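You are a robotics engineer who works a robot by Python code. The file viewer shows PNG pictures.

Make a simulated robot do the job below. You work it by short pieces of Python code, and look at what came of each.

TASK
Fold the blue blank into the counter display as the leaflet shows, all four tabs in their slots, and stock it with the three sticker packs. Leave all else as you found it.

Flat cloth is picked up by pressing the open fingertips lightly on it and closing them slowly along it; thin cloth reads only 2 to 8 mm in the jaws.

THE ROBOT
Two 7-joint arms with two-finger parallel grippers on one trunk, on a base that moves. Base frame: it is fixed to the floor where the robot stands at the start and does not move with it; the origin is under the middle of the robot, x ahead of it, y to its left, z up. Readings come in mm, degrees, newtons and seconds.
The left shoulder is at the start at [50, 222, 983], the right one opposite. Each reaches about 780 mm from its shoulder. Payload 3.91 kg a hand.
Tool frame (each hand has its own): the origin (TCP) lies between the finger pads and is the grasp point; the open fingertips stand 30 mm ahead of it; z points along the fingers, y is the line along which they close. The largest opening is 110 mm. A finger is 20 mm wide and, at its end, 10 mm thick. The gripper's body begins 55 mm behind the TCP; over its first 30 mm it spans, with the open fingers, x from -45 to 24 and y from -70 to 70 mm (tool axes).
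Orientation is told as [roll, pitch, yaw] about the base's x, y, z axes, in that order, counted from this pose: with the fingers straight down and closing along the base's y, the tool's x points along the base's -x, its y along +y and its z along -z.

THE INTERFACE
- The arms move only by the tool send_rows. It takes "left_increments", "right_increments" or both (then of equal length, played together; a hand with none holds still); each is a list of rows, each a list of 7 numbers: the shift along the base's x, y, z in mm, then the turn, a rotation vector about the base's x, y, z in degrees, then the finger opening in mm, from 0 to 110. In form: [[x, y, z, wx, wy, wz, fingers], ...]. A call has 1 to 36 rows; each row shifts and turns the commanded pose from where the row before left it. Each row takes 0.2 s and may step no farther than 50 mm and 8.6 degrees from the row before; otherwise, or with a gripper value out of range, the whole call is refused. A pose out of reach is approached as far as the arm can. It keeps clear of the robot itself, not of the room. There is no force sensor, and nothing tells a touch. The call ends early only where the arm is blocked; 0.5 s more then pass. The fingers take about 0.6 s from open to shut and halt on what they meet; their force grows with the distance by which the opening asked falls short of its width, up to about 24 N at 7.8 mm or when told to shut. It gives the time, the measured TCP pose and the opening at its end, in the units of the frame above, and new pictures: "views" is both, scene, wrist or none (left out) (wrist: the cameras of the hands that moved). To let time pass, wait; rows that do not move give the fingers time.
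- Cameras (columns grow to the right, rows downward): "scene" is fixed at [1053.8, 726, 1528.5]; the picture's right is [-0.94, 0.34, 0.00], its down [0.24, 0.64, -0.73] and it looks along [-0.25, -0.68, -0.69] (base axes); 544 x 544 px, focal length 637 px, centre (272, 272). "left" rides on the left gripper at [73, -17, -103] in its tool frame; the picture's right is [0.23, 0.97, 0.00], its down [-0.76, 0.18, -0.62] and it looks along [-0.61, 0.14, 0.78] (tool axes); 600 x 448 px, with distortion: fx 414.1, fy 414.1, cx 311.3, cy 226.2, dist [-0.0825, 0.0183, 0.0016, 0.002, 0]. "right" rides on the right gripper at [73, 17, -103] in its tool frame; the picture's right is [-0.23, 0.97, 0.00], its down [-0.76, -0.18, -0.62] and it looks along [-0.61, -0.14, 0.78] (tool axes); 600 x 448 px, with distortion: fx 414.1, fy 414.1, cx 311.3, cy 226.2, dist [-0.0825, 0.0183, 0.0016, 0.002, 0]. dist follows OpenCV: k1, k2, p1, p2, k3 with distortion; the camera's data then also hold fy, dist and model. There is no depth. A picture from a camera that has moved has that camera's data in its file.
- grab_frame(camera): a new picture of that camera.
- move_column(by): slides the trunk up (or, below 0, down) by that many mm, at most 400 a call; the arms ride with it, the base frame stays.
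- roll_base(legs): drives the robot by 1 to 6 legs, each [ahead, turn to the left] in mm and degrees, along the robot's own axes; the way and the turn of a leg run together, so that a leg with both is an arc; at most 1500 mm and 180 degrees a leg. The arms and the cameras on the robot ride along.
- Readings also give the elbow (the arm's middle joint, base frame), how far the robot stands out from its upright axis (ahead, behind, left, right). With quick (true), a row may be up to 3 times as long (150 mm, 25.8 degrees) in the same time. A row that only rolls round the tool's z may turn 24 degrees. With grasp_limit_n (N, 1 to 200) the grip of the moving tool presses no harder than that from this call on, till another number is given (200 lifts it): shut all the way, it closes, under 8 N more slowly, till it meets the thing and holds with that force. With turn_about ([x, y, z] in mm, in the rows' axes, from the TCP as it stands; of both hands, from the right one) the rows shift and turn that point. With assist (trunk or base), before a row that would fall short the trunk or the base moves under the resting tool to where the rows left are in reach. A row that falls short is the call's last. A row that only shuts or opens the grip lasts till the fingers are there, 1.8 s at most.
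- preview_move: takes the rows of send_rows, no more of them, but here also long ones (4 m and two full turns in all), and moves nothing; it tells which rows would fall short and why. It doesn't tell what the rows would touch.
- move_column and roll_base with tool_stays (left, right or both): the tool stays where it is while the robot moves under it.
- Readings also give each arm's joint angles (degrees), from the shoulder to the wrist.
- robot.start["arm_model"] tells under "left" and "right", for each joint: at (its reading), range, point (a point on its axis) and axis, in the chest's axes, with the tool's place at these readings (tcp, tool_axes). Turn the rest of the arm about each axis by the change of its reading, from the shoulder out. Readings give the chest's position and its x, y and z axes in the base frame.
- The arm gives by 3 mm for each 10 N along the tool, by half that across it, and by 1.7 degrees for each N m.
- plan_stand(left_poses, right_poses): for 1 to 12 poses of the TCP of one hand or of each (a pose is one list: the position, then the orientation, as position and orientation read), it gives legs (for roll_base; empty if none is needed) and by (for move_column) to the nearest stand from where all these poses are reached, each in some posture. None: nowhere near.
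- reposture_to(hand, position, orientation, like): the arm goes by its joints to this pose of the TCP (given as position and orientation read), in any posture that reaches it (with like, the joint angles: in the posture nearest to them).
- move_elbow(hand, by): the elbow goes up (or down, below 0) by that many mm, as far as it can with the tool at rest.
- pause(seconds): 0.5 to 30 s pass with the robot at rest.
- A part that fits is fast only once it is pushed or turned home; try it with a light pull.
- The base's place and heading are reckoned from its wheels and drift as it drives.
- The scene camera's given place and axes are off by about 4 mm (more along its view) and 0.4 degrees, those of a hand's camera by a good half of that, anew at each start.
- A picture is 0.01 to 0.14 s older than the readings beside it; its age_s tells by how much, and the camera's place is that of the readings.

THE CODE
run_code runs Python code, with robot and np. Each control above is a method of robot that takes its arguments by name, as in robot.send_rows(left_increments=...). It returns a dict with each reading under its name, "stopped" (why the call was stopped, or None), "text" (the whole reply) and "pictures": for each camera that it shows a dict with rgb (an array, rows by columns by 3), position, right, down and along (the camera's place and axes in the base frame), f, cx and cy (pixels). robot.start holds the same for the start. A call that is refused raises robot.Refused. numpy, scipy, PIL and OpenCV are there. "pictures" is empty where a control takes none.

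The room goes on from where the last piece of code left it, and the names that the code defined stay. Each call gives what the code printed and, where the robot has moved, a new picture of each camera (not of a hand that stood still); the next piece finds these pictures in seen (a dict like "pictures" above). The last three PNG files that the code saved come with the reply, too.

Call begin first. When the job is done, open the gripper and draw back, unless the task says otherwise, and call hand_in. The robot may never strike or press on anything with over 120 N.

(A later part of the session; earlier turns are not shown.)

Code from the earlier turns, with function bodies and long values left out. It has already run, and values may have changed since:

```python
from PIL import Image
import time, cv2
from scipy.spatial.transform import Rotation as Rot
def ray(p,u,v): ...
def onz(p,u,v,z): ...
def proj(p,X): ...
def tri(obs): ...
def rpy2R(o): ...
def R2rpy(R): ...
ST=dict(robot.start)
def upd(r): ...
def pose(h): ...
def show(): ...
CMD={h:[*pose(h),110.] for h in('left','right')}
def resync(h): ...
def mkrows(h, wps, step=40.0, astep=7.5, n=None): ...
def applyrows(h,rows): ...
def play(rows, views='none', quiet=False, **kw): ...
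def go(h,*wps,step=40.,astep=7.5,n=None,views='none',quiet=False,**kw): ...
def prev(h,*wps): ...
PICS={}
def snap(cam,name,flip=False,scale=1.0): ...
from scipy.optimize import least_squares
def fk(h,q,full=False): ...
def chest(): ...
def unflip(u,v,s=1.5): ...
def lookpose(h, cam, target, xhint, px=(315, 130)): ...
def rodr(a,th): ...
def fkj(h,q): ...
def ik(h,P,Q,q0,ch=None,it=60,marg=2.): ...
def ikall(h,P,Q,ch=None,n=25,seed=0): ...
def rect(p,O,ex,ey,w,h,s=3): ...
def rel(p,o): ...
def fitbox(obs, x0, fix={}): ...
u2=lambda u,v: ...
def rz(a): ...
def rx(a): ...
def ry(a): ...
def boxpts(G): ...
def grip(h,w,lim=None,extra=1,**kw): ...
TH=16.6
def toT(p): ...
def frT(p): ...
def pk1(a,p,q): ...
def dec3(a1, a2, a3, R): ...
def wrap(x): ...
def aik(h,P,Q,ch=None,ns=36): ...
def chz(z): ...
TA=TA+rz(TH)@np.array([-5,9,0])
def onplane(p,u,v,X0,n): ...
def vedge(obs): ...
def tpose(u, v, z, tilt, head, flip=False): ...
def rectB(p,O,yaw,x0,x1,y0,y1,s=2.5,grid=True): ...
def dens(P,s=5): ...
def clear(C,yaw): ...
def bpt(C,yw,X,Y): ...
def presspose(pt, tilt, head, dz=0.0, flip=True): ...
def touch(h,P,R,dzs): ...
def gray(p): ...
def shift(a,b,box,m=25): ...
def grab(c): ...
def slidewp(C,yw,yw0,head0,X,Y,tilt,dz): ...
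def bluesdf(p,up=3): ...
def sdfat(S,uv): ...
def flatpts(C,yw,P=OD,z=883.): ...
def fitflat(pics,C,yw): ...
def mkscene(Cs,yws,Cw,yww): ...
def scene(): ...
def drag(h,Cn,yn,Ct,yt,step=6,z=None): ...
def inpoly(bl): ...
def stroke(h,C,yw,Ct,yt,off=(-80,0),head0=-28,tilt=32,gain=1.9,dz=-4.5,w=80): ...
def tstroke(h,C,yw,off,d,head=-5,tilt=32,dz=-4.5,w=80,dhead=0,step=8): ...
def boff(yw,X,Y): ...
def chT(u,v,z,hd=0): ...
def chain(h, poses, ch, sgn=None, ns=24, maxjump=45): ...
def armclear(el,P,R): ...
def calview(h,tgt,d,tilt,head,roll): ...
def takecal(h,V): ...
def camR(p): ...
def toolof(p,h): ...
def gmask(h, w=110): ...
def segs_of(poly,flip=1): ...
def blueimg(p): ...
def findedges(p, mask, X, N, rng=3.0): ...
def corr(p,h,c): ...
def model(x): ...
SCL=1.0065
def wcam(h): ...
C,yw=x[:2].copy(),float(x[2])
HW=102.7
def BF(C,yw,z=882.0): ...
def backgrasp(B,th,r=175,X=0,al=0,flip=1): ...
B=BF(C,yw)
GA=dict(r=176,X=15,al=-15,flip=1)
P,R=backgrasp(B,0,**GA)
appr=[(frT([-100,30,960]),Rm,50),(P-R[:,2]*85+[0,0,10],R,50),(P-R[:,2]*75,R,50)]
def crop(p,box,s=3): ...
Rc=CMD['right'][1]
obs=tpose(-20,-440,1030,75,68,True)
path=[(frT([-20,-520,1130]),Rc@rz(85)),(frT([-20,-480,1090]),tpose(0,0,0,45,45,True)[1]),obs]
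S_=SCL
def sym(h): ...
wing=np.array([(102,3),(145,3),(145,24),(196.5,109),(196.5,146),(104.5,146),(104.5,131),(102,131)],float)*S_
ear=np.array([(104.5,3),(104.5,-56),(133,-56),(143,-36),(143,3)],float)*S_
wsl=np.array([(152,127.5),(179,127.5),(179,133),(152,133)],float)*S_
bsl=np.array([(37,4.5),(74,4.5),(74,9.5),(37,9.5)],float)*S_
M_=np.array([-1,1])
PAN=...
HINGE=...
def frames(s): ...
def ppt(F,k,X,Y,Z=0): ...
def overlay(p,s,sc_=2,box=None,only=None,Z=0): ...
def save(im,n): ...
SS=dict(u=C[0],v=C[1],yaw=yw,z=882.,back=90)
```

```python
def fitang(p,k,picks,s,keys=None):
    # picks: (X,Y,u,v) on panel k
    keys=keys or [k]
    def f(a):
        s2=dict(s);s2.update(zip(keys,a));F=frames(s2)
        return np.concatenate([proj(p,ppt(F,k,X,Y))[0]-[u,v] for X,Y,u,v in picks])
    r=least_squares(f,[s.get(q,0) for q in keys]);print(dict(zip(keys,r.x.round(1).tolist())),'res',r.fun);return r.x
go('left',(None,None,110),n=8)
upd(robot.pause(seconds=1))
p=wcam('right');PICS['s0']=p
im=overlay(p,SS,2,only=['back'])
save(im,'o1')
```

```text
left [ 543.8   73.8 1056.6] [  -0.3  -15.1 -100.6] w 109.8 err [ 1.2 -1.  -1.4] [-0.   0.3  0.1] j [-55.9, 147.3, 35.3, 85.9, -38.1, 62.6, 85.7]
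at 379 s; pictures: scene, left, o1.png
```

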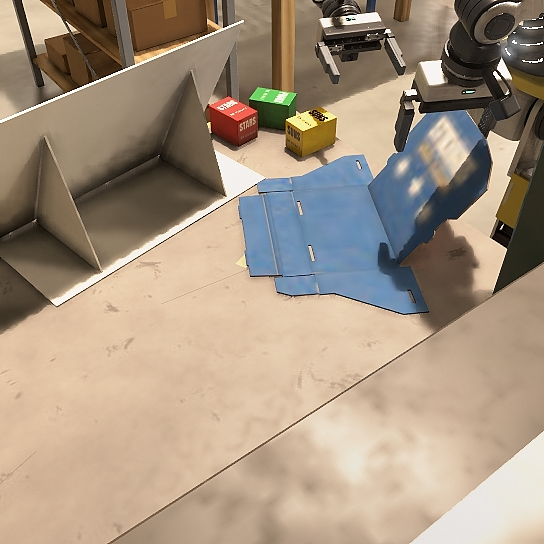

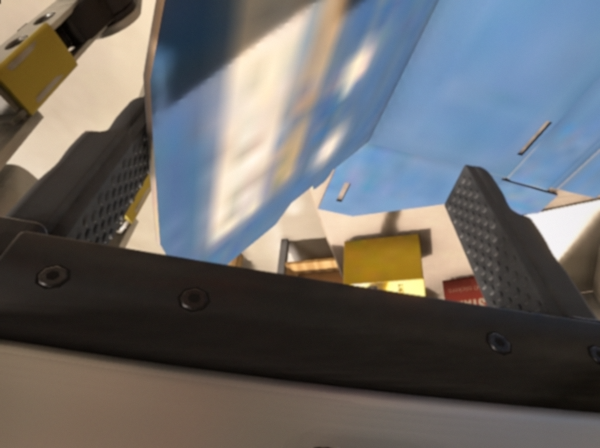

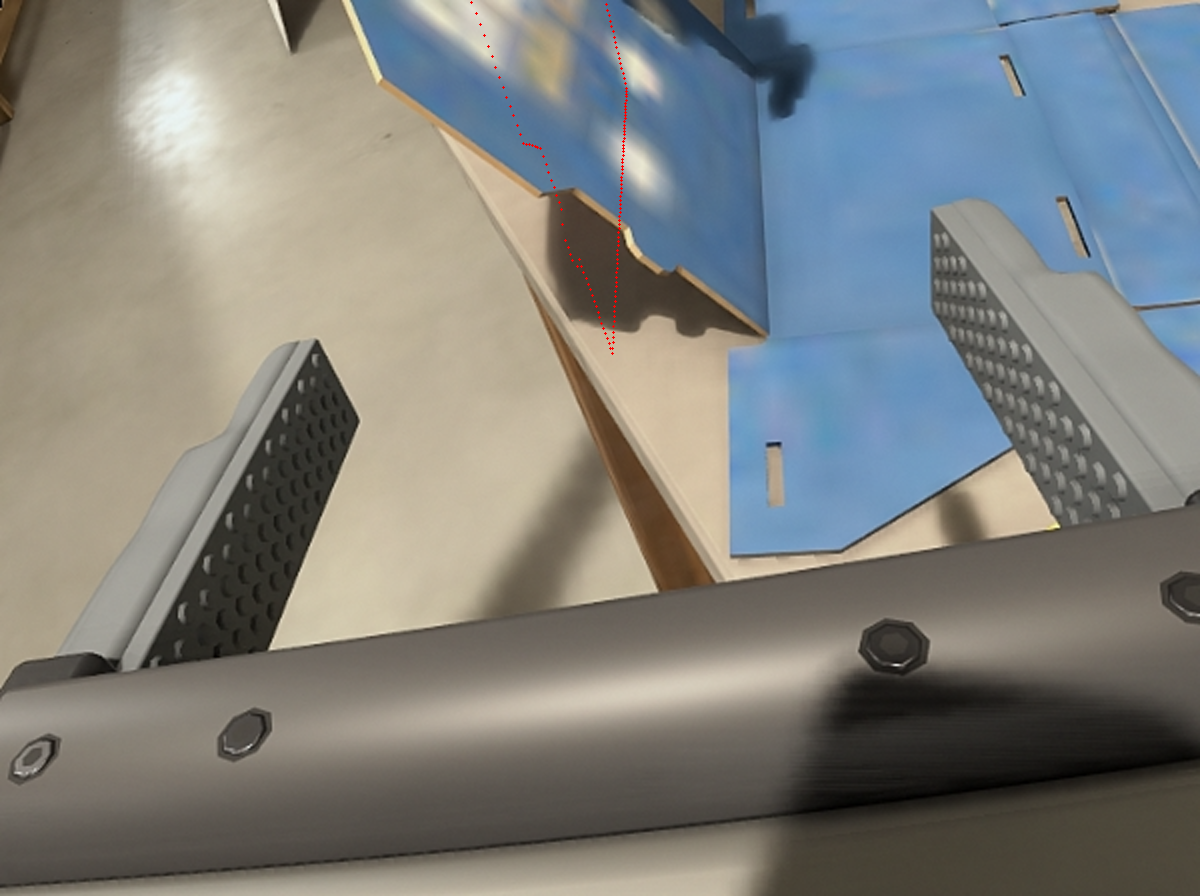

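```python
def fitstate(obs,s,keys,verbose=True):
    # obs: (pic,scale,[(panel,X,Y,u,v)...]) with X,Y in unscaled model mm
    def f(a):
        s2=dict(s);s2.update(zip(keys,a));F=frames(s2)
        return np.concatenate([proj(p,ppt(F,k,X*S_,Y*S_))[0]-((np.array([u,v])+0.5)/sc_-0.5) for p,sc_,L in obs for k,X,Y,u,v in L])
    r=least_squares(f,[s.get(q,0) for q in keys],loss='soft_l1');s2=dict(s);s2.update(zip(keys,r.x.round(2).tolist()))
    if verbose: print(s2,'res',r.fun)
    return s2
SS=fitstate([(PICS['s0'],2,[('wL',-196.5,146,731,556),('wL',-196.5,109,843,551),('back',-99.5,130.5,767,336),('back',-114,301,380,83),('back',-114,242,541,194),('back',-99.5,230,577,190),('base',-74,4.5,1090,255),('base',37,9.5,1014,96),('back',99.5,130.5,757,73)])],SS,['u','v','yaw','back'])
save(overlay(scene(),SS,4,(230,60,544,330)),'o2');save(overlay(wcam('left'),SS,2),'o1')
```

```text
{'u': 125.62, 'v': -230.92, 'yaw': 60.59, 'z': 882.0, 'back': 55.06} res [ 0.1  0.2  1.2 -0.1  0.6 -0.3 -1.3 -2.9 -0.1  0.5 -1.2 -0.9  0.4  0.6
  0.6  0.6 -1.8 -3.8]
at 379 s; pictures: o2.png, o1.png
```

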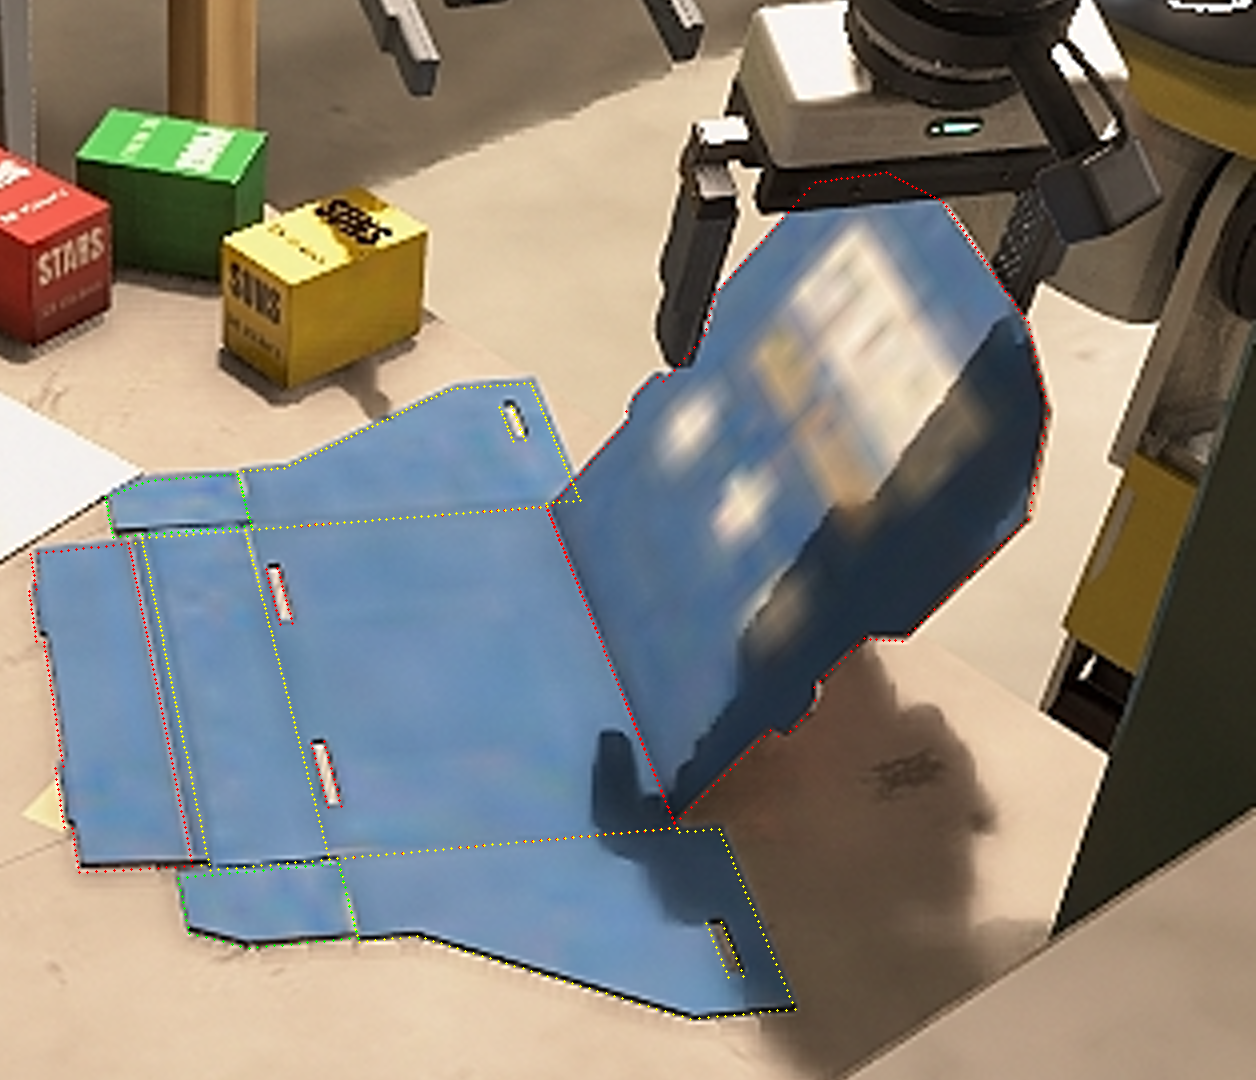

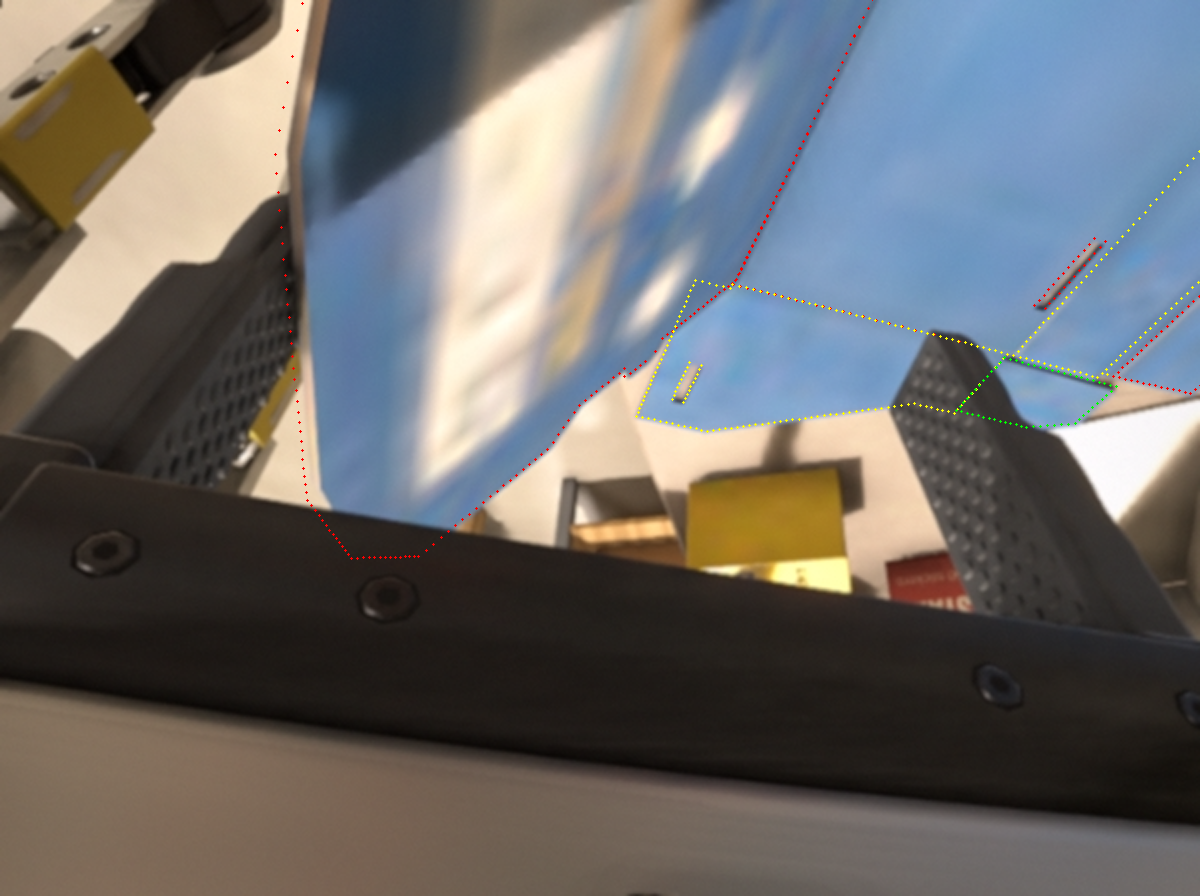

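```python
def BS(s): return frames(s)['base']
B=BS(SS)
p,R=pose('left');print(B[1].T@(p-B[0]))
G2=dict(r=185,X=15,al=-15,flip=1)
path=[backgrasp(B,th,**G2) for th in(70,65,60,55)]
prev('left',*path,backgrasp(B,45,**G2))
go('left',*path,step=8,astep=3)
def fitback(s):
    p=scene();S=bluesdf(p);D=dens(PAN['back'][0],3);D=D[(D[:,1]>170)]
    def f(a):
        F=frames(dict(s,back=a[0]));return sdfat(S,proj(p,np.c_[D,np.zeros(len(D))]@F['back'][1].T+F['back'][0]))
    c=[(np.minimum(np.abs(f([a])),2).mean(),a) for a in np.arange(0,130,0.5)];return min(c)
print(fitback(SS))
save(overlay(wcam('right'),dict(SS,back=fitback(SS)[1]),2),'o1')
```

```text
[ 13.3 197.8 174.7]
every row is in reach
left [ 507.5   83.  1032.7] [  36.1  -12.4 -111.7] w 109.8 err [ 1.9 -1.3 -0.8] [-0.2 -0.1 -0.1] j [-47.2, 120.9, 25.5, 114.9, -59.5, 22.9, 80.7]
(np.float64(0.8552206061335977), np.float64(54.5))
at 382 s; pictures: scene, left, o1.png
```

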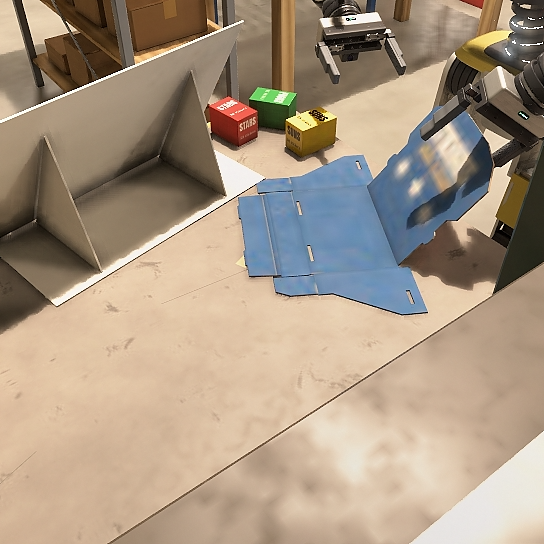

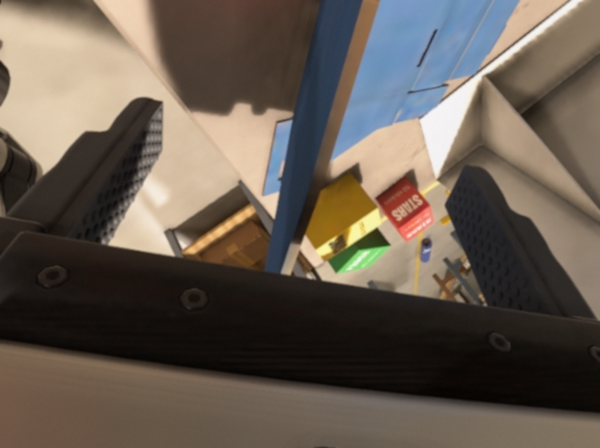

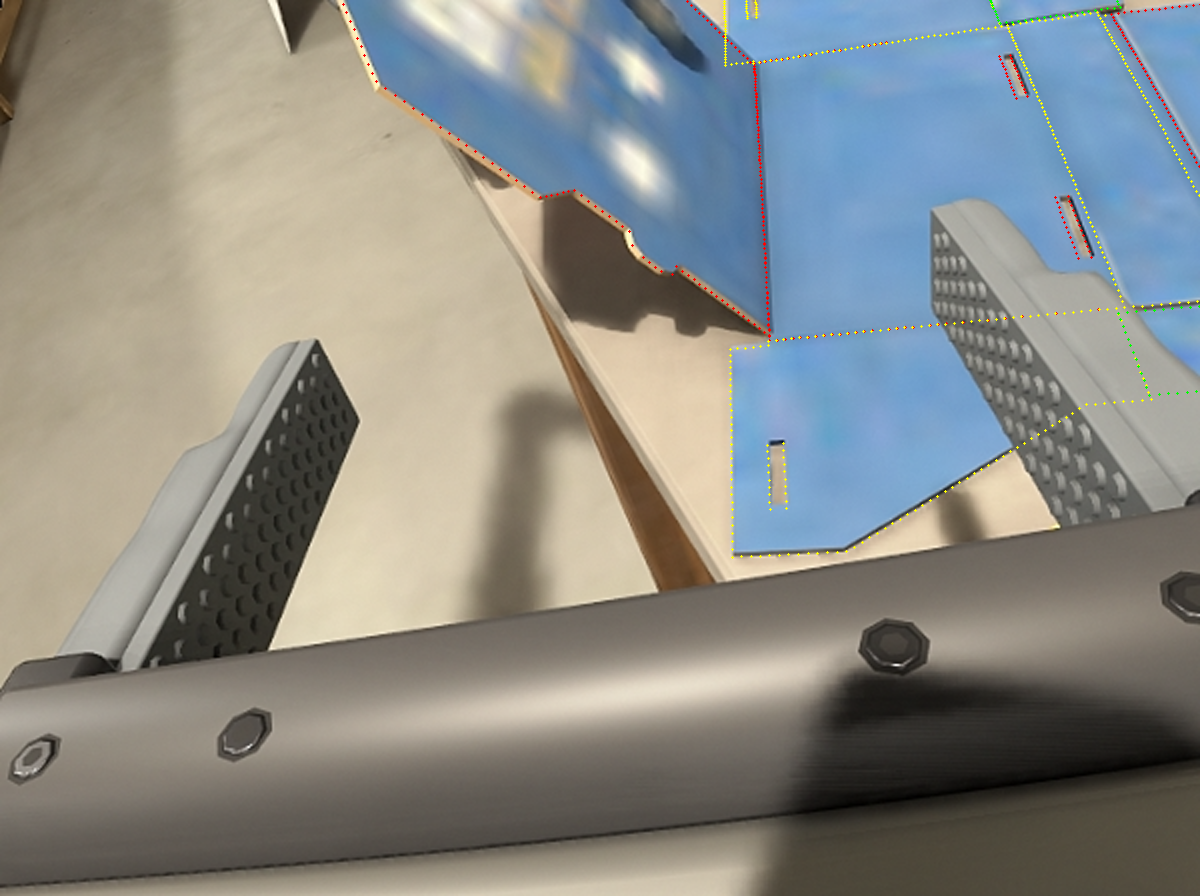

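```python
SS['back']=54.5
P,R,_=CMD['left'];go('left',(P-R[:,2]*85+[0,0,10],R),step=20)
GT=dict(r=176,X=0,al=0,flip=1)
Pg,Rg=backgrasp(B,55,**GT)
def sols(h,P,R,sgn=None,n=4,ch=None):
    return [(a[0].round().astype(int).tolist(),a[1],toT(a[2]).round().tolist()) for a in aik(h,P,R,ch) if (sgn is None or a[0][5]*sgn>0) and a[0][2]<0][:n]
print('pre',sols('left',Pg-Rg[:,2]*80,Rg,-1));print('g',sols('left',Pg,Rg,-1))
for u,v,y_ in[(125,-231,60),(108,-170,0),(108,-200,90),(108,-220,180)]:
    print(u,v,y_,sols('left',*backgrasp(BF((u,v),y_),90,**GT),-1,2))
```

```text
left [ 465.3  115.1 1109.7] [  35.9  -12.4 -111.7] w 109.8 err [ 0.8 -1.1 -1.1] [-0.1  0.1 -0.2] j [-22.1, 105.5, 19.0, 118.6, -61.1, 45.5, 80.7]
pre [([55, 77, -49, 134, 74, -68, -63], 10, [-288.0, 119.0, 1198.0]), ([100, 80, -97, 134, 77, -59, -61], 10, [-291.0, 122.0, 1243.0]), ([24, 43, -3, 134, 60, -103, -78], 10, [-258.0, 36.0, 1043.0]), ([25, 52, -8, 134, 65, -94, -73], 10, [-267.0, 66.0, 1075.0])]
g [([62, 69, -69, 125, 62, -60, -60], 19, [-248.0, 102.0, 1180.0]), ([86, 70, -97, 125, 64, -52, -55], 19, [-241.0, 104.0, 1223.0]), ([109, 67, -123, 125, 65, -44, -50], 19, [-232.0, 98.0, 1266.0]), ([21, 41, -15, 125, 50, -90, -81], 19, [-262.0, 24.0, 1029.0])]
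125 -231 60 [([105, 29, -112, 76, 107, -79, -76], 35, [-102.0, -43.0, 1297.0]), ([99, 31, -101, 76, 99, -85, -75], 30, [-100.0, -35.0, 1269.0])]
108 -170 0 [([106, 39, -113, 80, 105, -80, -142], 30, [-127.0, 2.0, 1294.0]), ([98, 40, -100, 80, 97, -86, -140], 29, [-126.0, 9.0, 1264.0])]
108 -200 90 [([108, 35, -114, 83, 106, -78, -46], 33, [-118.0, -15.0, 1302.0]), ([100, 37, -102, 83, 99, -85, -44], 30, [-116.0, -7.0, 1272.0])]
108 -220 180 [([106, 29, -113, 79, 107, -78, 46], 34, [-103.0, -41.0, 1300.0]), ([99, 31, -102, 79, 99, -85, 47], 30, [-101.0, -33.0, 1272.0])]
at 384 s; pictures: scene, left
```

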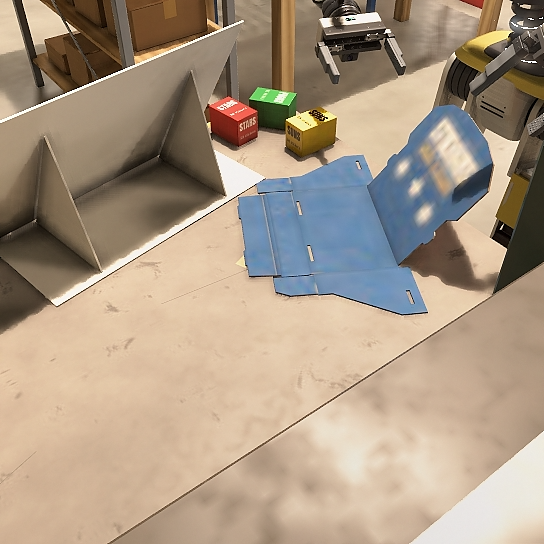

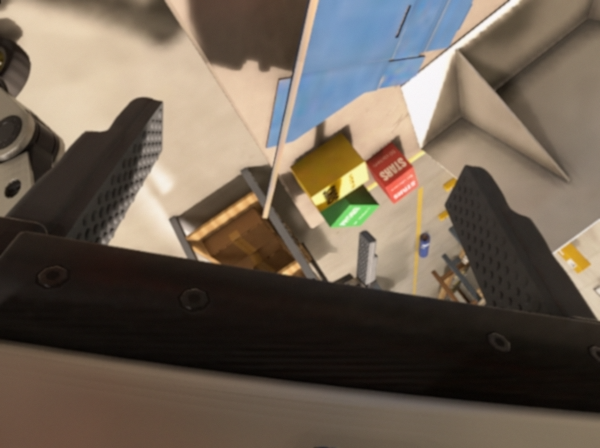

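```python
def repost(h,P,R,like):
    r=upd(robot.reposture_to(hand=h,position=[float(a) for a in P],orientation=[float(a) for a in R2rpy(R)],like=[float(a) for a in like]))
    CMD[h][0]=np.array(P,float);CMD[h][1]=R;print(r['stopped'],ST[h+'_joint angles'],pose(h)[0]-P)
Ph=frT([-20,-190,1210]);Rh=backgrasp(B,70,**GT)[1]
s=sols('left',Ph,Rh,-1);print(s)
go('left',(Ph,Rh,60))
repost('left',Ph,Rh,[a[0] for a in s if a[0][0]>80][0])
prev('left',(Pg-Rg[:,2]*80,Rg),(Pg,Rg),*[backgrasp(B,th,**GT) for th in(65,75,90)])
```

```text
[([122, 61, -94, 120, 105, -85, -58], 24, [-223.0, 81.0, 1319.0]), ([138, 58, -114, 120, 110, -77, -61], 24, [-243.0, 76.0, 1356.0]), ([105, 60, -74, 120, 100, -94, -56], 21, [-203.0, 78.0, 1281.0]), ([151, 54, -130, 120, 116, -69, -64], 17, [-262.0, 63.0, 1392.0])]
left [ 465.7   40.9 1207.9] [  20.     0.  -102.7] w 60.2 err [ 0.9 -0.5 -2.1] [-0.  -0.   0.1] j [-16.1, 135.7, 32.9, 119.8, -53.4, 57.8, 108.4]
None [121.3, 60.7, -93.7, 120.1, 104.6, -85.5, -58.0] [ 0.4 -0.8 -0.2]
every row is in reach
at 391 s; pictures: scene, left
```

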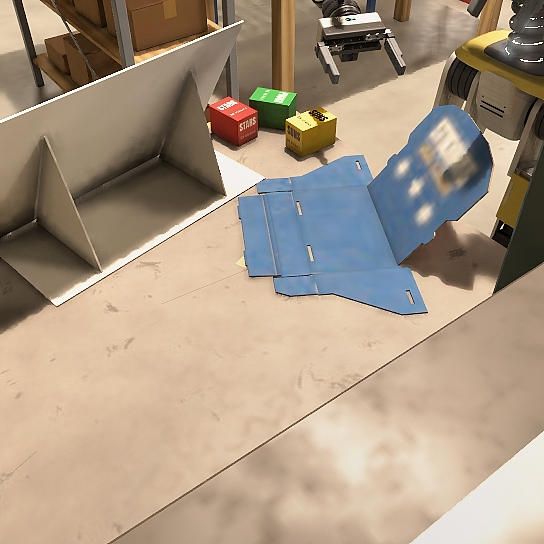

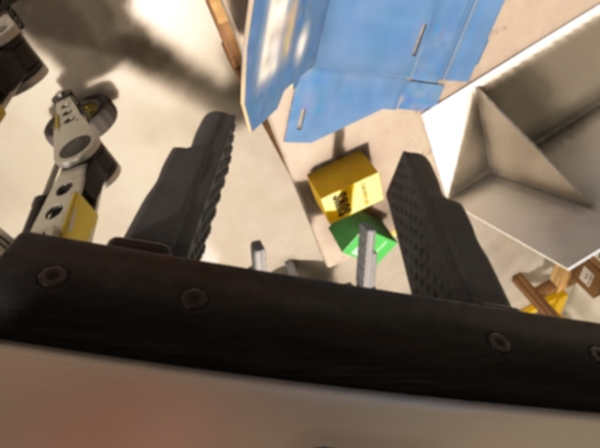

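```python
go('left',(Pg-Rg[:,2]*80,Rg,50));go('left',(Pg,Rg),step=15)
grip('left',0,extra=2)
go('left',*[backgrasp(B,th,**GT) for th in np.linspace(58,90,9)])
def hold(u,v,y_,dz=0,th=90): 
    P,R=backgrasp(BF((u,v),y_),th,**GT);return P+[0,0,dz],R
go('left',hold(100,-185,60.6,1),step=8)
go('right',tpose(-60,-520,1050,70,55,True))
go('left',hold(100,-175,30,1),hold(108,-170,0,1),step=8,astep=3)
go('left',hold(108,-170,0,0))
SS=dict(u=108,v=-170,yaw=0,z=882.,back=90)
save(overlay(wcam('right'),SS),'o1');save(overlay(scene(),SS,4,(230,60,544,330)),'o2')
```

```text
left [ 463.    78.  1091.6] [  34.8    0.  -103. ] w 50.3 err [ 0.4 -0.7 -0.1] [ 0.   0.2 -0.2] j [103.2, 79.7, -101.1, 133.4, 76.9, -58.5, -60.9]
left [ 507.4   68.5 1026. ] [  34.7   -0.1 -102.9] w 50.3 err [ 0.1 -0.  -0.2] [-0.   0.3 -0.1] j [94.4, 68.7, -106.8, 124.2, 64.1, -48.7, -53.8]
left [ 507.3   69.8 1025.1] [  35.2   -0.1 -102.9] w 2.7 err [ 0.   1.3 -1.1] [-0.1 -0.2 -0.1] j [94.1, 69.1, -106.7, 124.5, 63.5, -48.3, -53.6]
left [ 606.1   47.  1058.6] [   0.2    0.  -102.7] w 2.7 err [0.4 0.9 0.6] [-0.  -0.2  0.1] j [101.4, 29.8, -106.2, 76.0, 102.1, -82.1, -74.7]
left [ 567.8   82.7 1060.4] [   0.2   -0.1 -102.7] w 2.7 err [-0.3 -0.1  1.4] [-0.1 -0.2  0.1] j [102.6, 39.9, -106.2, 85.7, 100.3, -82.6, -74.9]
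right [ 519.7 -286.3 1048.8] [   0.1   70.4 -108.4] w 108.2 err [-1.  -0.  -1.2] [ 0.4 -0.2 -0.1] j [47.8, 79.5, -77.4, 138.8, -157.4, 8.8, 42.1]
left [ 579.3  106.2 1059.1] [   0.4   -0.1 -163.3] w 2.7 err [ 0.6 -1.   0.1] [-0.4 -0.   0.1] j [101.0, 40.0, -104.4, 80.1, 99.9, -84.2, -140.9]
left [ 579.7  106.5 1059.1] [   0.4   -0.1 -163.3] w 2.7 err [ 1.  -0.7  1.1] [-0.4 -0.   0.1] j [100.9, 40.0, -104.4, 79.9, 99.9, -84.2, -141.0]
at 405 s; pictures: scene, right, left, o1.png, o2.png
```

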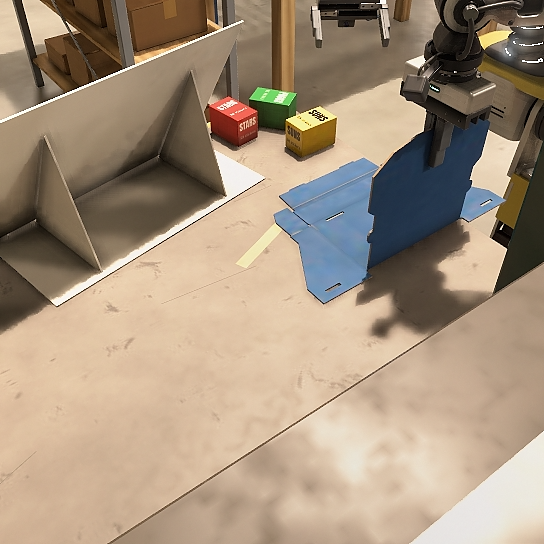

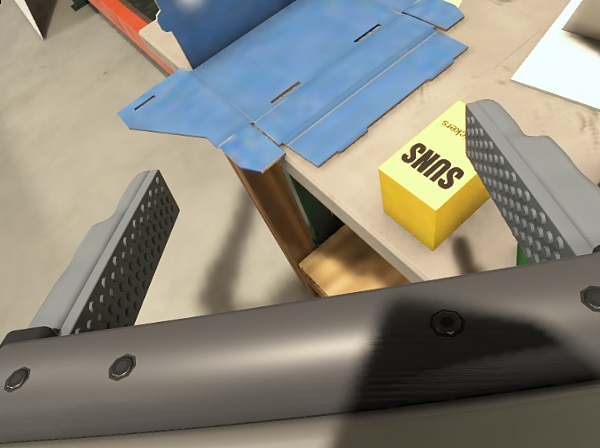

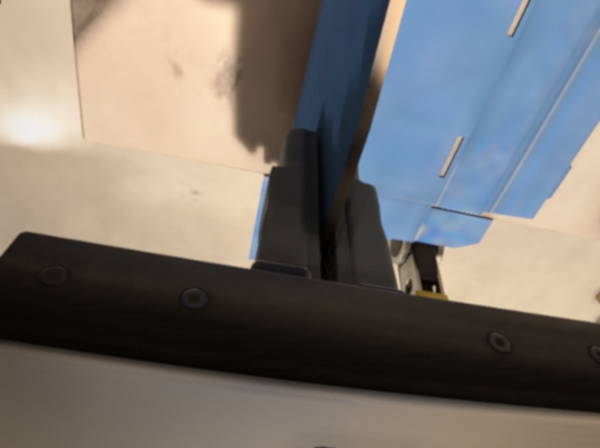

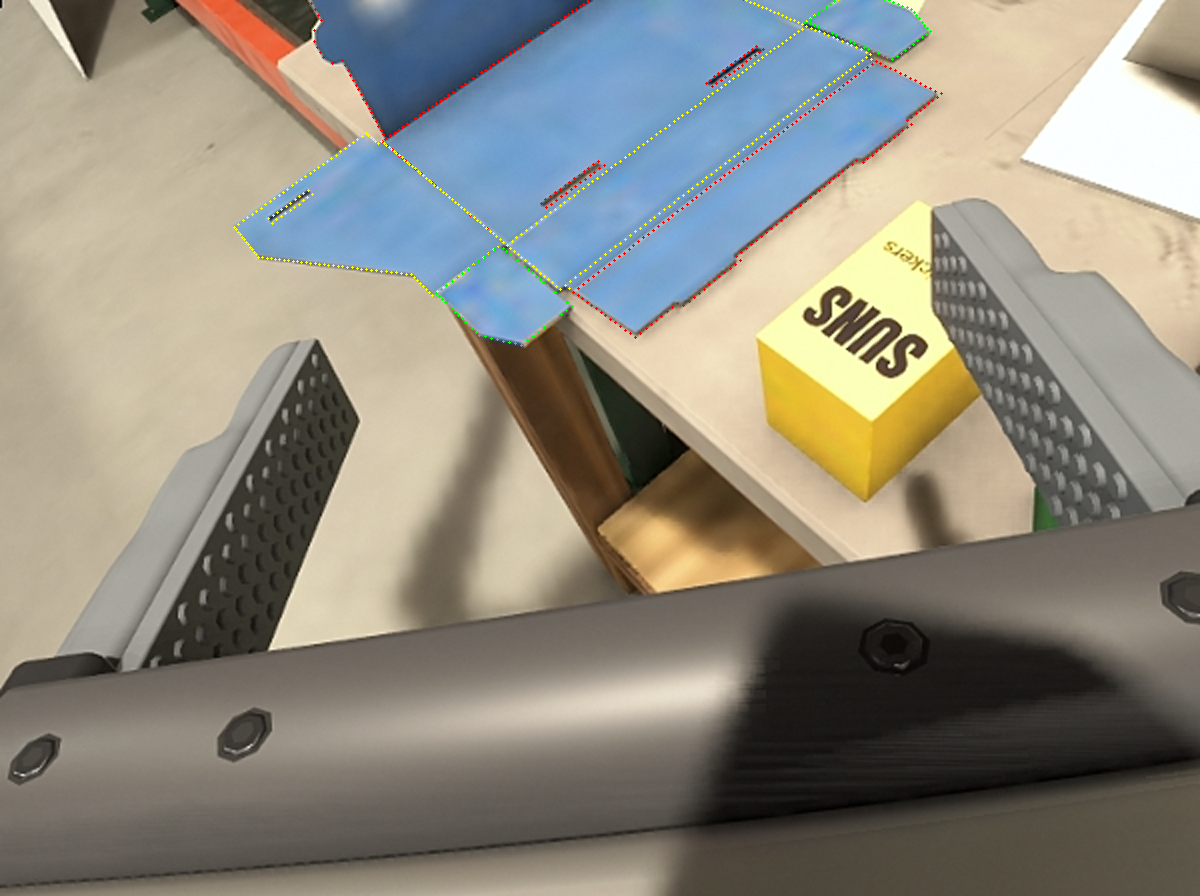

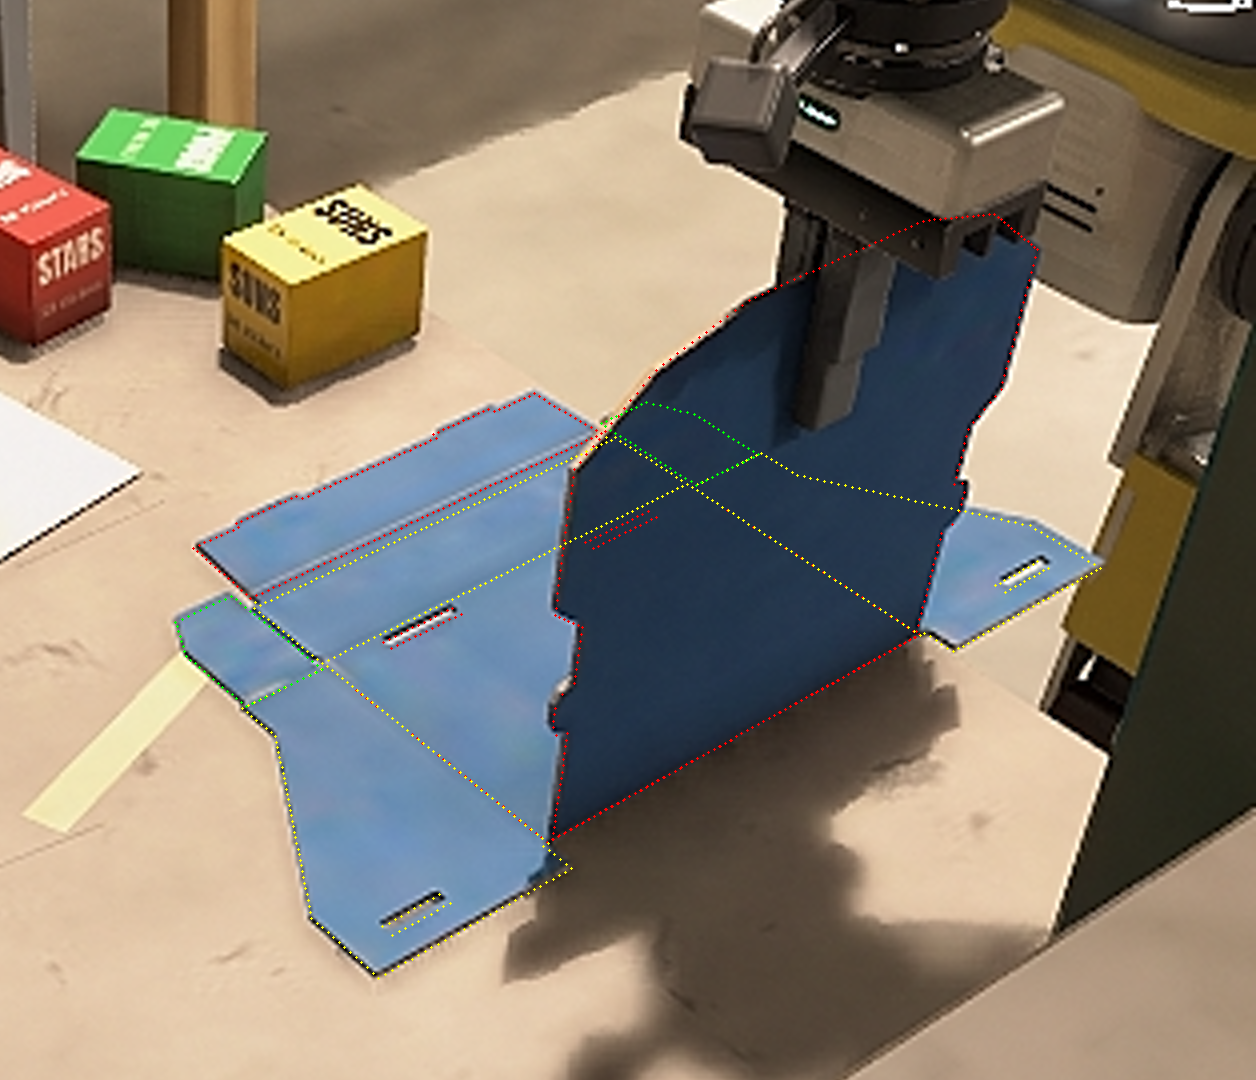

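```python
p=wcam('right');Pt,Rt=toolof(grab('right'),'right');w=ST['right_gripper_width']
for u,v in[(466,104),(478,100),(490,100),(503,110),(527,134),(550,137),(575,165),(598,195),(158,170),(140,173),(125,190),(112,218),(92,225),(70,265),(35,325)]:
    X=Rt.T@(onplane(p,u,v,Pt+Rt[:,0]*10,Rt[:,0])-Pt);print((u,v),round(abs(X[1])-w/2,1),round(X[2],1))
for u,v in[(466,104),(466,153),(158,170),(179,210)]:
    s=1 if u>300 else -1
    print('pad',Rt.T@(onplane(p,u,v,Pt+Rt[:,1]*s*w/2,Rt[:,1])-Pt))
save(np.array(crop(p,(440,80,600,270),5)),'f')
```

```text
(466, 104) 1.2 28.9
(478, 100) 5.6 30.1
(490, 100) 8.9 28.3
(503, 110) 10.1 19.7
(527, 134) 10.7 2.9
(550, 137) 15.4 -0.9
(575, 165) 14.9 -15.6
(598, 195) 13.9 -28.2
(158, 170) 1.7 28.7
(140, 173) 9.5 29.7
(125, 190) 11.7 19.1
(112, 218) 9.9 2.3
(92, 225) 16.7 0.7
(70, 265) 15.5 -18.2
(35, 325) 14.9 -39.8
pad [12.  54.1 24.8]
pad [-6.6 54.1 25.2]
pad [ 11.5 -54.1  25.7]
pad [ -7.  -54.1  25.6]
at 405 s; pictures: f.png
```

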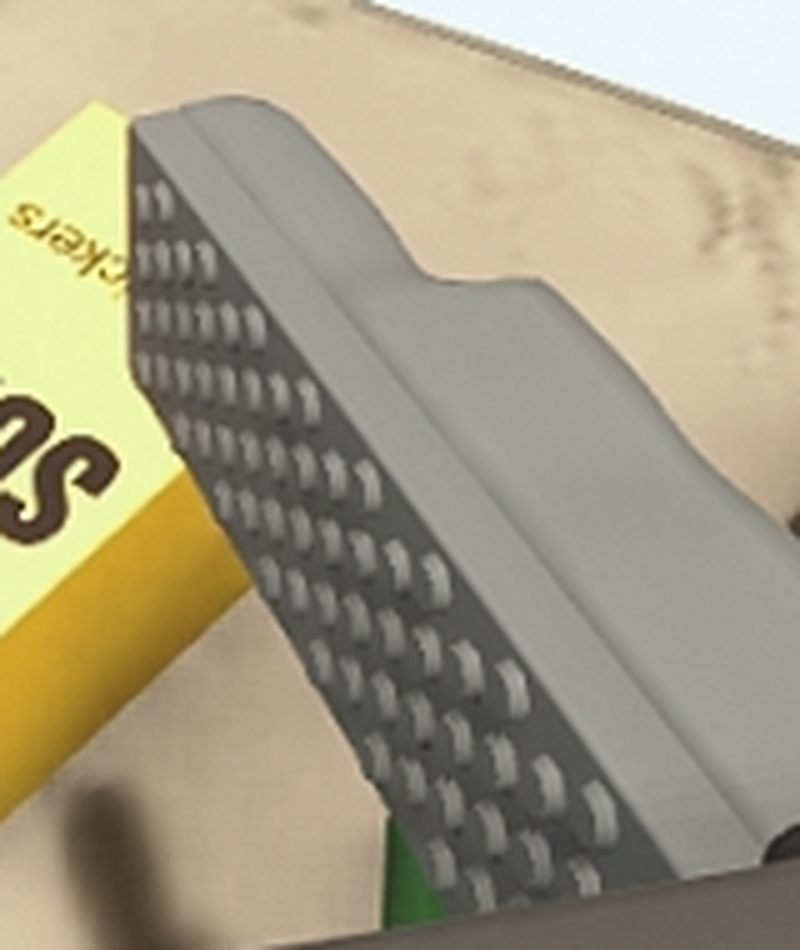

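```python
def panelpts(k,s=3):
    P=PAN[k][0];lo,hi=P.min(0),P.max(0);g=np.array([(x,y) for x in np.arange(lo[0],hi[0],s) for y in np.arange(lo[1],hi[1],s)])
    g=g[[cv2.pointPolygonTest(P.astype(np.float32),(float(a),float(b)),False)>0 for a,b in g]]
    D=np.vstack([g,dens(P,2)]);return np.c_[D,np.zeros(len(D))]
PP={k:panelpts(k) for k in PAN}
def gboxes(h,w):
    cy=20 if h=='right' else -20
    return {'tip+':((-10,w/2,1),(10,w/2+10,30)),'tip-':((-10,-w/2-10,1),(10,-w/2,30)),'fin+':((-10,w/2,-55),(10,w/2+16.5,1)),'fin-':((-10,-w/2-16.5,-55),(10,-w/2,1)),
      'body':((-45,-70,-120),(24,70,-55)),'cam':((55,cy-22,-145),(105,cy+22,-88)),'wrist':((-45,-45,-240),(45,45,-120))}
def sdbox(X,lo,hi):
    q=np.maximum(np.array(lo)-X,X-np.array(hi));return np.linalg.norm(np.maximum(q,0),axis=1)+np.minimum(q.max(1),0)
def gclear(h,P,R,w,s,thr=12,other=None):
    F=frames(s);out={}
    for b,(lo,hi) in gboxes(h,w).items():
        for k in PAN:
            X=(PP[k]@F[k][1].T+F[k][0]-P)@R;d=sdbox(X,lo,hi).min()-1.2
            if d<thr: out[b+':'+k]=round(float(d),1)
        g=np.array([(x,y,z) for x in np.linspace(lo[0],hi[0],4) for y in np.linspace(lo[1],hi[1],6) for z in np.linspace(lo[2],hi[2],6)])@R.T+P
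        T=(g-TA)@rz(TH);d=sdbox(T,(3,-655,700),(1200,-3,880.7)).min()
        if d<thr: out[b+':table']=round(float(d),1)
        for nm,lo2,hi2 in(('packs',(15,-650,880),(180,-448,937)),('post',(138,45,0),(220,115,3000))):
            d=sdbox(T,lo2,hi2).min()
            if d<thr+8: out[b+':'+nm]=round(float(d),1)
        if other:
            for b2,(lo2,hi2) in gboxes(other[0],other[3]).items():
                d=sdbox((g-other[1])@other[2],lo2,hi2).min()
                if d<thr+8: out[b+':o_'+b2]=round(float(d),1)
    return out
def tippts(w=0,sides=(1,-1)):
    # rounded fingertip corners (centres of r=3 balls)
    return np.array([(x,s*(w/2+y),27.) for x in(-7,7) for s in sides for y in(3,7)])
def pushpose(s,k,X,Y,R,side=-1,gap=0.,w=0,sides=(1,-1)):
    # fingertip corner touches panel k at (X,Y) on its outer (side=-1) or inner face
    F=frames(s);n=F[k][1][:,2]*side;c=ppt(F,k,X,Y)+n*(1.2+gap+3)
    T=tippts(w,sides)@R.T;d=T@n;wt=np.exp(-(d-d.min())/2.0);t=(wt@T)/wt.sum();t=t+n*(d.min()-t@n)
    return c-t,R
def wingpath(s,k,ths,head=(50,35),tilt=(68,68),r=(80,62),Y=(116,106),flip=True):
    sg=1 if k=='wR' else -1;out=[]
    for th in ths:
        f=np.clip(th/90,0,1);g=np.clip((th-25)/50,0,1)
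        R=tpose(0,0,0,tilt[0]+(tilt[1]-tilt[0])*f,head[0]+(head[1]-head[0])*f,flip)[1]
        out.append(pushpose(dict(s,**{k:th}),k,sg*(HW+r[0]+(r[1]-r[0])*g),Y[0]+(Y[1]-Y[0])*g,R))
    return out
ths=[-15,0,10,20,30,45,60,75,90]
WP=wingpath(SS,'wL',ths,tilt=(80,68))
for th,(P,R) in zip(ths,WP): print(th,toT(P),gclear('right',P,R,0,dict(SS,wL=max(th,0)),other=('left',*pose('left'),2)),sols('right',P,R,None,1))
pre=(WP[0][0]-rz(TH)[:,0]*45,WP[0][1],0)
prev('right',(frT([-110,-400,960]),WP[0][1],0),pre,*WP)
```

```text
-15 [ -86.5 -197.8  854.2] {} [([30, 4, -96, 82, -62, -38, -80], 27, [-225.0, -616.0, 973.0])]
0 [ -92.6 -196.1  875.6] {'tip+:wL': -3.5, 'tip-:wL': -2.9, 'fin+:wL': 1.6, 'fin-:wL': 6.8} [([32, 5, -98, 87, -55, -42, -84], 28, [-212.0, -619.0, 981.0])]
10 [ -94.2 -194.4  889.5] {'tip+:wL': -1.7, 'tip-:wL': -0.3, 'fin+:wL': 3.4, 'fin-:wL': 8.0} [([28, 5, -92, 90, -51, -41, -95], 28, [-231.0, -619.0, 970.0])]
20 [ -93.1 -192.8  903.6] {'tip+:wL': -0.7, 'tip-:wL': 1.9, 'fin+:wL': 5.1, 'fin-:wL': 9.5} [([30, 4, -93, 93, -45, -46, -99], 27, [-221.0, -615.0, 975.0])]
30 [ -87.7 -192.5  916.4] {'tip+:wL': -1.0, 'tip-:wL': 2.4, 'fin+:wL': 5.6, 'fin-:wL': 10.7} [([32, 3, -94, 95, -40, -50, -102], 26, [-212.0, -611.0, 981.0])]
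45 [ -73.8 -193.9  930.6] {'tip+:wL': -1.1, 'tip-:wL': 3.2, 'fin+:wL': 5.9} [([42, 2, -99, 97, -31, -58, -97], 25, [-173.0, -603.0, 1010.0])]
60 [ -57.6 -195.5  939.6] {'tip+:wL': -0.9, 'tip-:wL': 3.8, 'fin+:wL': 8.3} [([44, 1, -97, 97, -26, -60, -100], 24, [-166.0, -598.0, 1017.0])]
75 [ -41.1 -197.2  943.6] {'tip+:wL': -1.5, 'tip-:wL': 3.9} [([45, 0, -95, 95, -22, -62, -102], 23, [-162.0, -594.0, 1021.0])]
90 [ -25.5 -195.8  949. ] {'tip+:wL': -1.3, 'tip-:back': 10.2, 'tip-:wL': 3.9} [([46, -2, -93, 94, -18, -63, -104], 21, [-157.0, -585.0, 1026.0])]
right hand would fall short: row 3, 4, 5, 6, 7, 8, 9, 10, 11, 12, 13, 14 (row 3: the arm would meet the robot's body; short by 35.0 mm and 0.0 degrees; another posture of the arm reaches the last pose; with assist the robot looks for a place from which the rows are in reach)
at 405 s; pictures: scene
```

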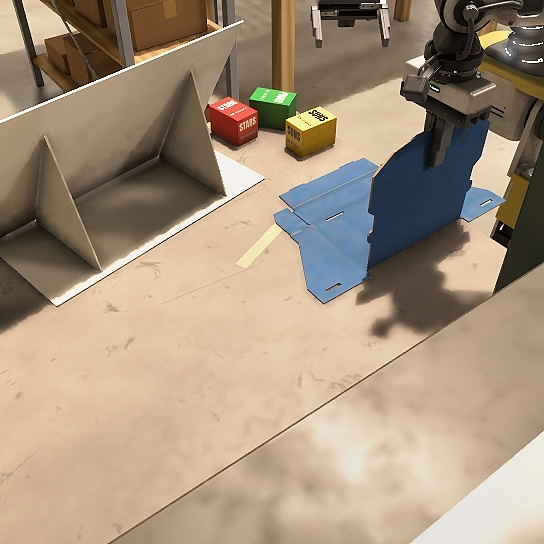

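```python
R_=WP[0][1]
ap=[(frT([-85,-420,960]),R_,0),(frT([-88,-390,840]),R_,0),(frT([-88,-215,840]),R_,0)]
prev('right',*ap,*WP)
def checkpath(h,wps,s,other=None,n=4,thr=10):
    p,R,g=CMD[h];worst={}
    for w in wps:
        q=p if w[0] is None else w[0];Q=R if w[1] is None else w[1];g2=g if len(w)<3 else w[2]
        rv=Rot.from_matrix(Q@R.T).as_rotvec()
        for f in np.arange(1,n+1)/n:
            for k,d in gclear(h,p+(q-p)*f,Rot.from_rotvec(rv*f).as_matrix()@R,g+(g2-g)*f,s,thr,other).items(): worst[k]=min(d,worst.get(k,99))
        p,R,g=q,Q,g2
    return worst
print(checkpath('right',ap+[WP[0]],SS))
```

```text
right hand would fall short: row 5 (row 5: the arm would meet the robot's body; short by 22.0 mm and 0.0 degrees; another posture of the arm reaches the last pose; with assist the robot looks for a place from which the rows are in reach)
{}
at 405 s; pictures: scene
```

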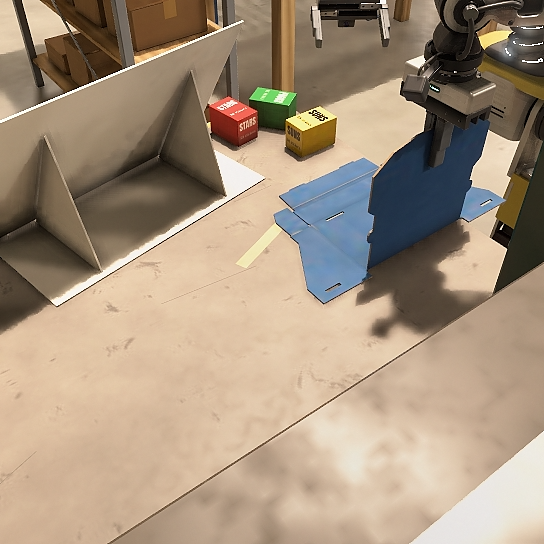

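```python
R2_=tpose(0,0,0,82,62,True)[1]
ap=[(frT([-75,-420,960]),R2_,0),(frT([-75,-390,838]),R2_,0),(frT([-75,-290,838]),R2_,0),(frT([-80,-215,840]),R_,0)]
prev('right',*ap,*WP);print(checkpath('right',ap+[WP[0]],SS,thr=20))
```

```text
right hand would fall short: row 6 (row 6: the arm would meet the robot's body; short by 37.0 mm and 6.0 degrees; another posture of the arm reaches the last pose; with assist the robot looks for a place from which the rows are in reach)
{'body:eL': 16.1, 'fin+:wL': 16.3, 'tip+:wL': 16.9, 'tip-:wL': 17.2, 'fin-:wL': 17.2}
at 405 s; pictures: scene
```

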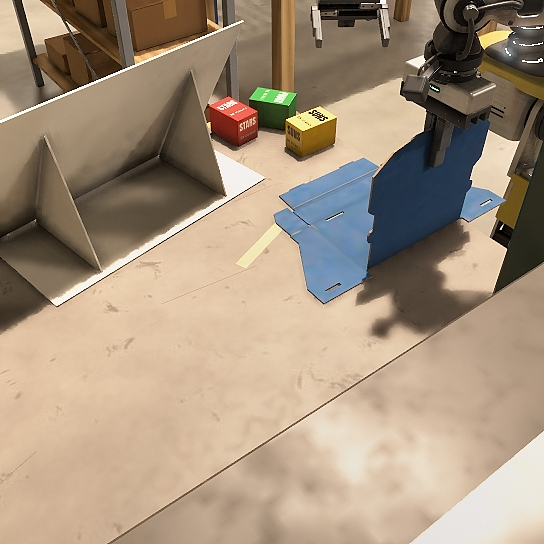

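```python
a0=wcam('left')
r=upd(robot.roll_base(legs=[[-55,0]],tool_stays='left'));show()
print(pose('left')[0]-CMD['left'][0])
resync('right')
a1=wcam('left')
print('table corner before/after',toT(onz(a0,84,138,881)),toT(onz(a1,84,138,881)),shift(a0,a1,(60,115,110,160)))
prev('right',*ap,*WP)
```

```text
left [579.9, 106.5, 1058.3] [0.4, -0.1, -163.3] w 2.7 j [97.6, 29.8, -102.2, 58.8, 100.4, -86.2, -151.4] el [293.5, 147.7, 1264.2]
right [467.0, -302.0, 1048.4] [0.1, 70.4, -108.3] w 108.2 j [47.8, 79.4, -77.4, 138.7, -157.7, 8.7, 42.2] el [331.4, -738.1, 1187.6]
t 406.9 base [89.1, -277.1, 16.1] chest [88.0, -277.7, 1232.4] stop None
[ 1.2 -0.7  0.3]
table corner before/after [  4.7  -5.  881. ] [  6.1  -4.5 881. ] (array([-0.3,  3.4], dtype=float32), 0.95)
right hand would fall short: row 6 (row 6: the arm would meet the robot's body; short by 19.0 mm and 3.0 degrees; another posture of the arm reaches the last pose; with assist the robot looks for a place from which the rows are in reach)
at 407 s; pictures: scene, right
```

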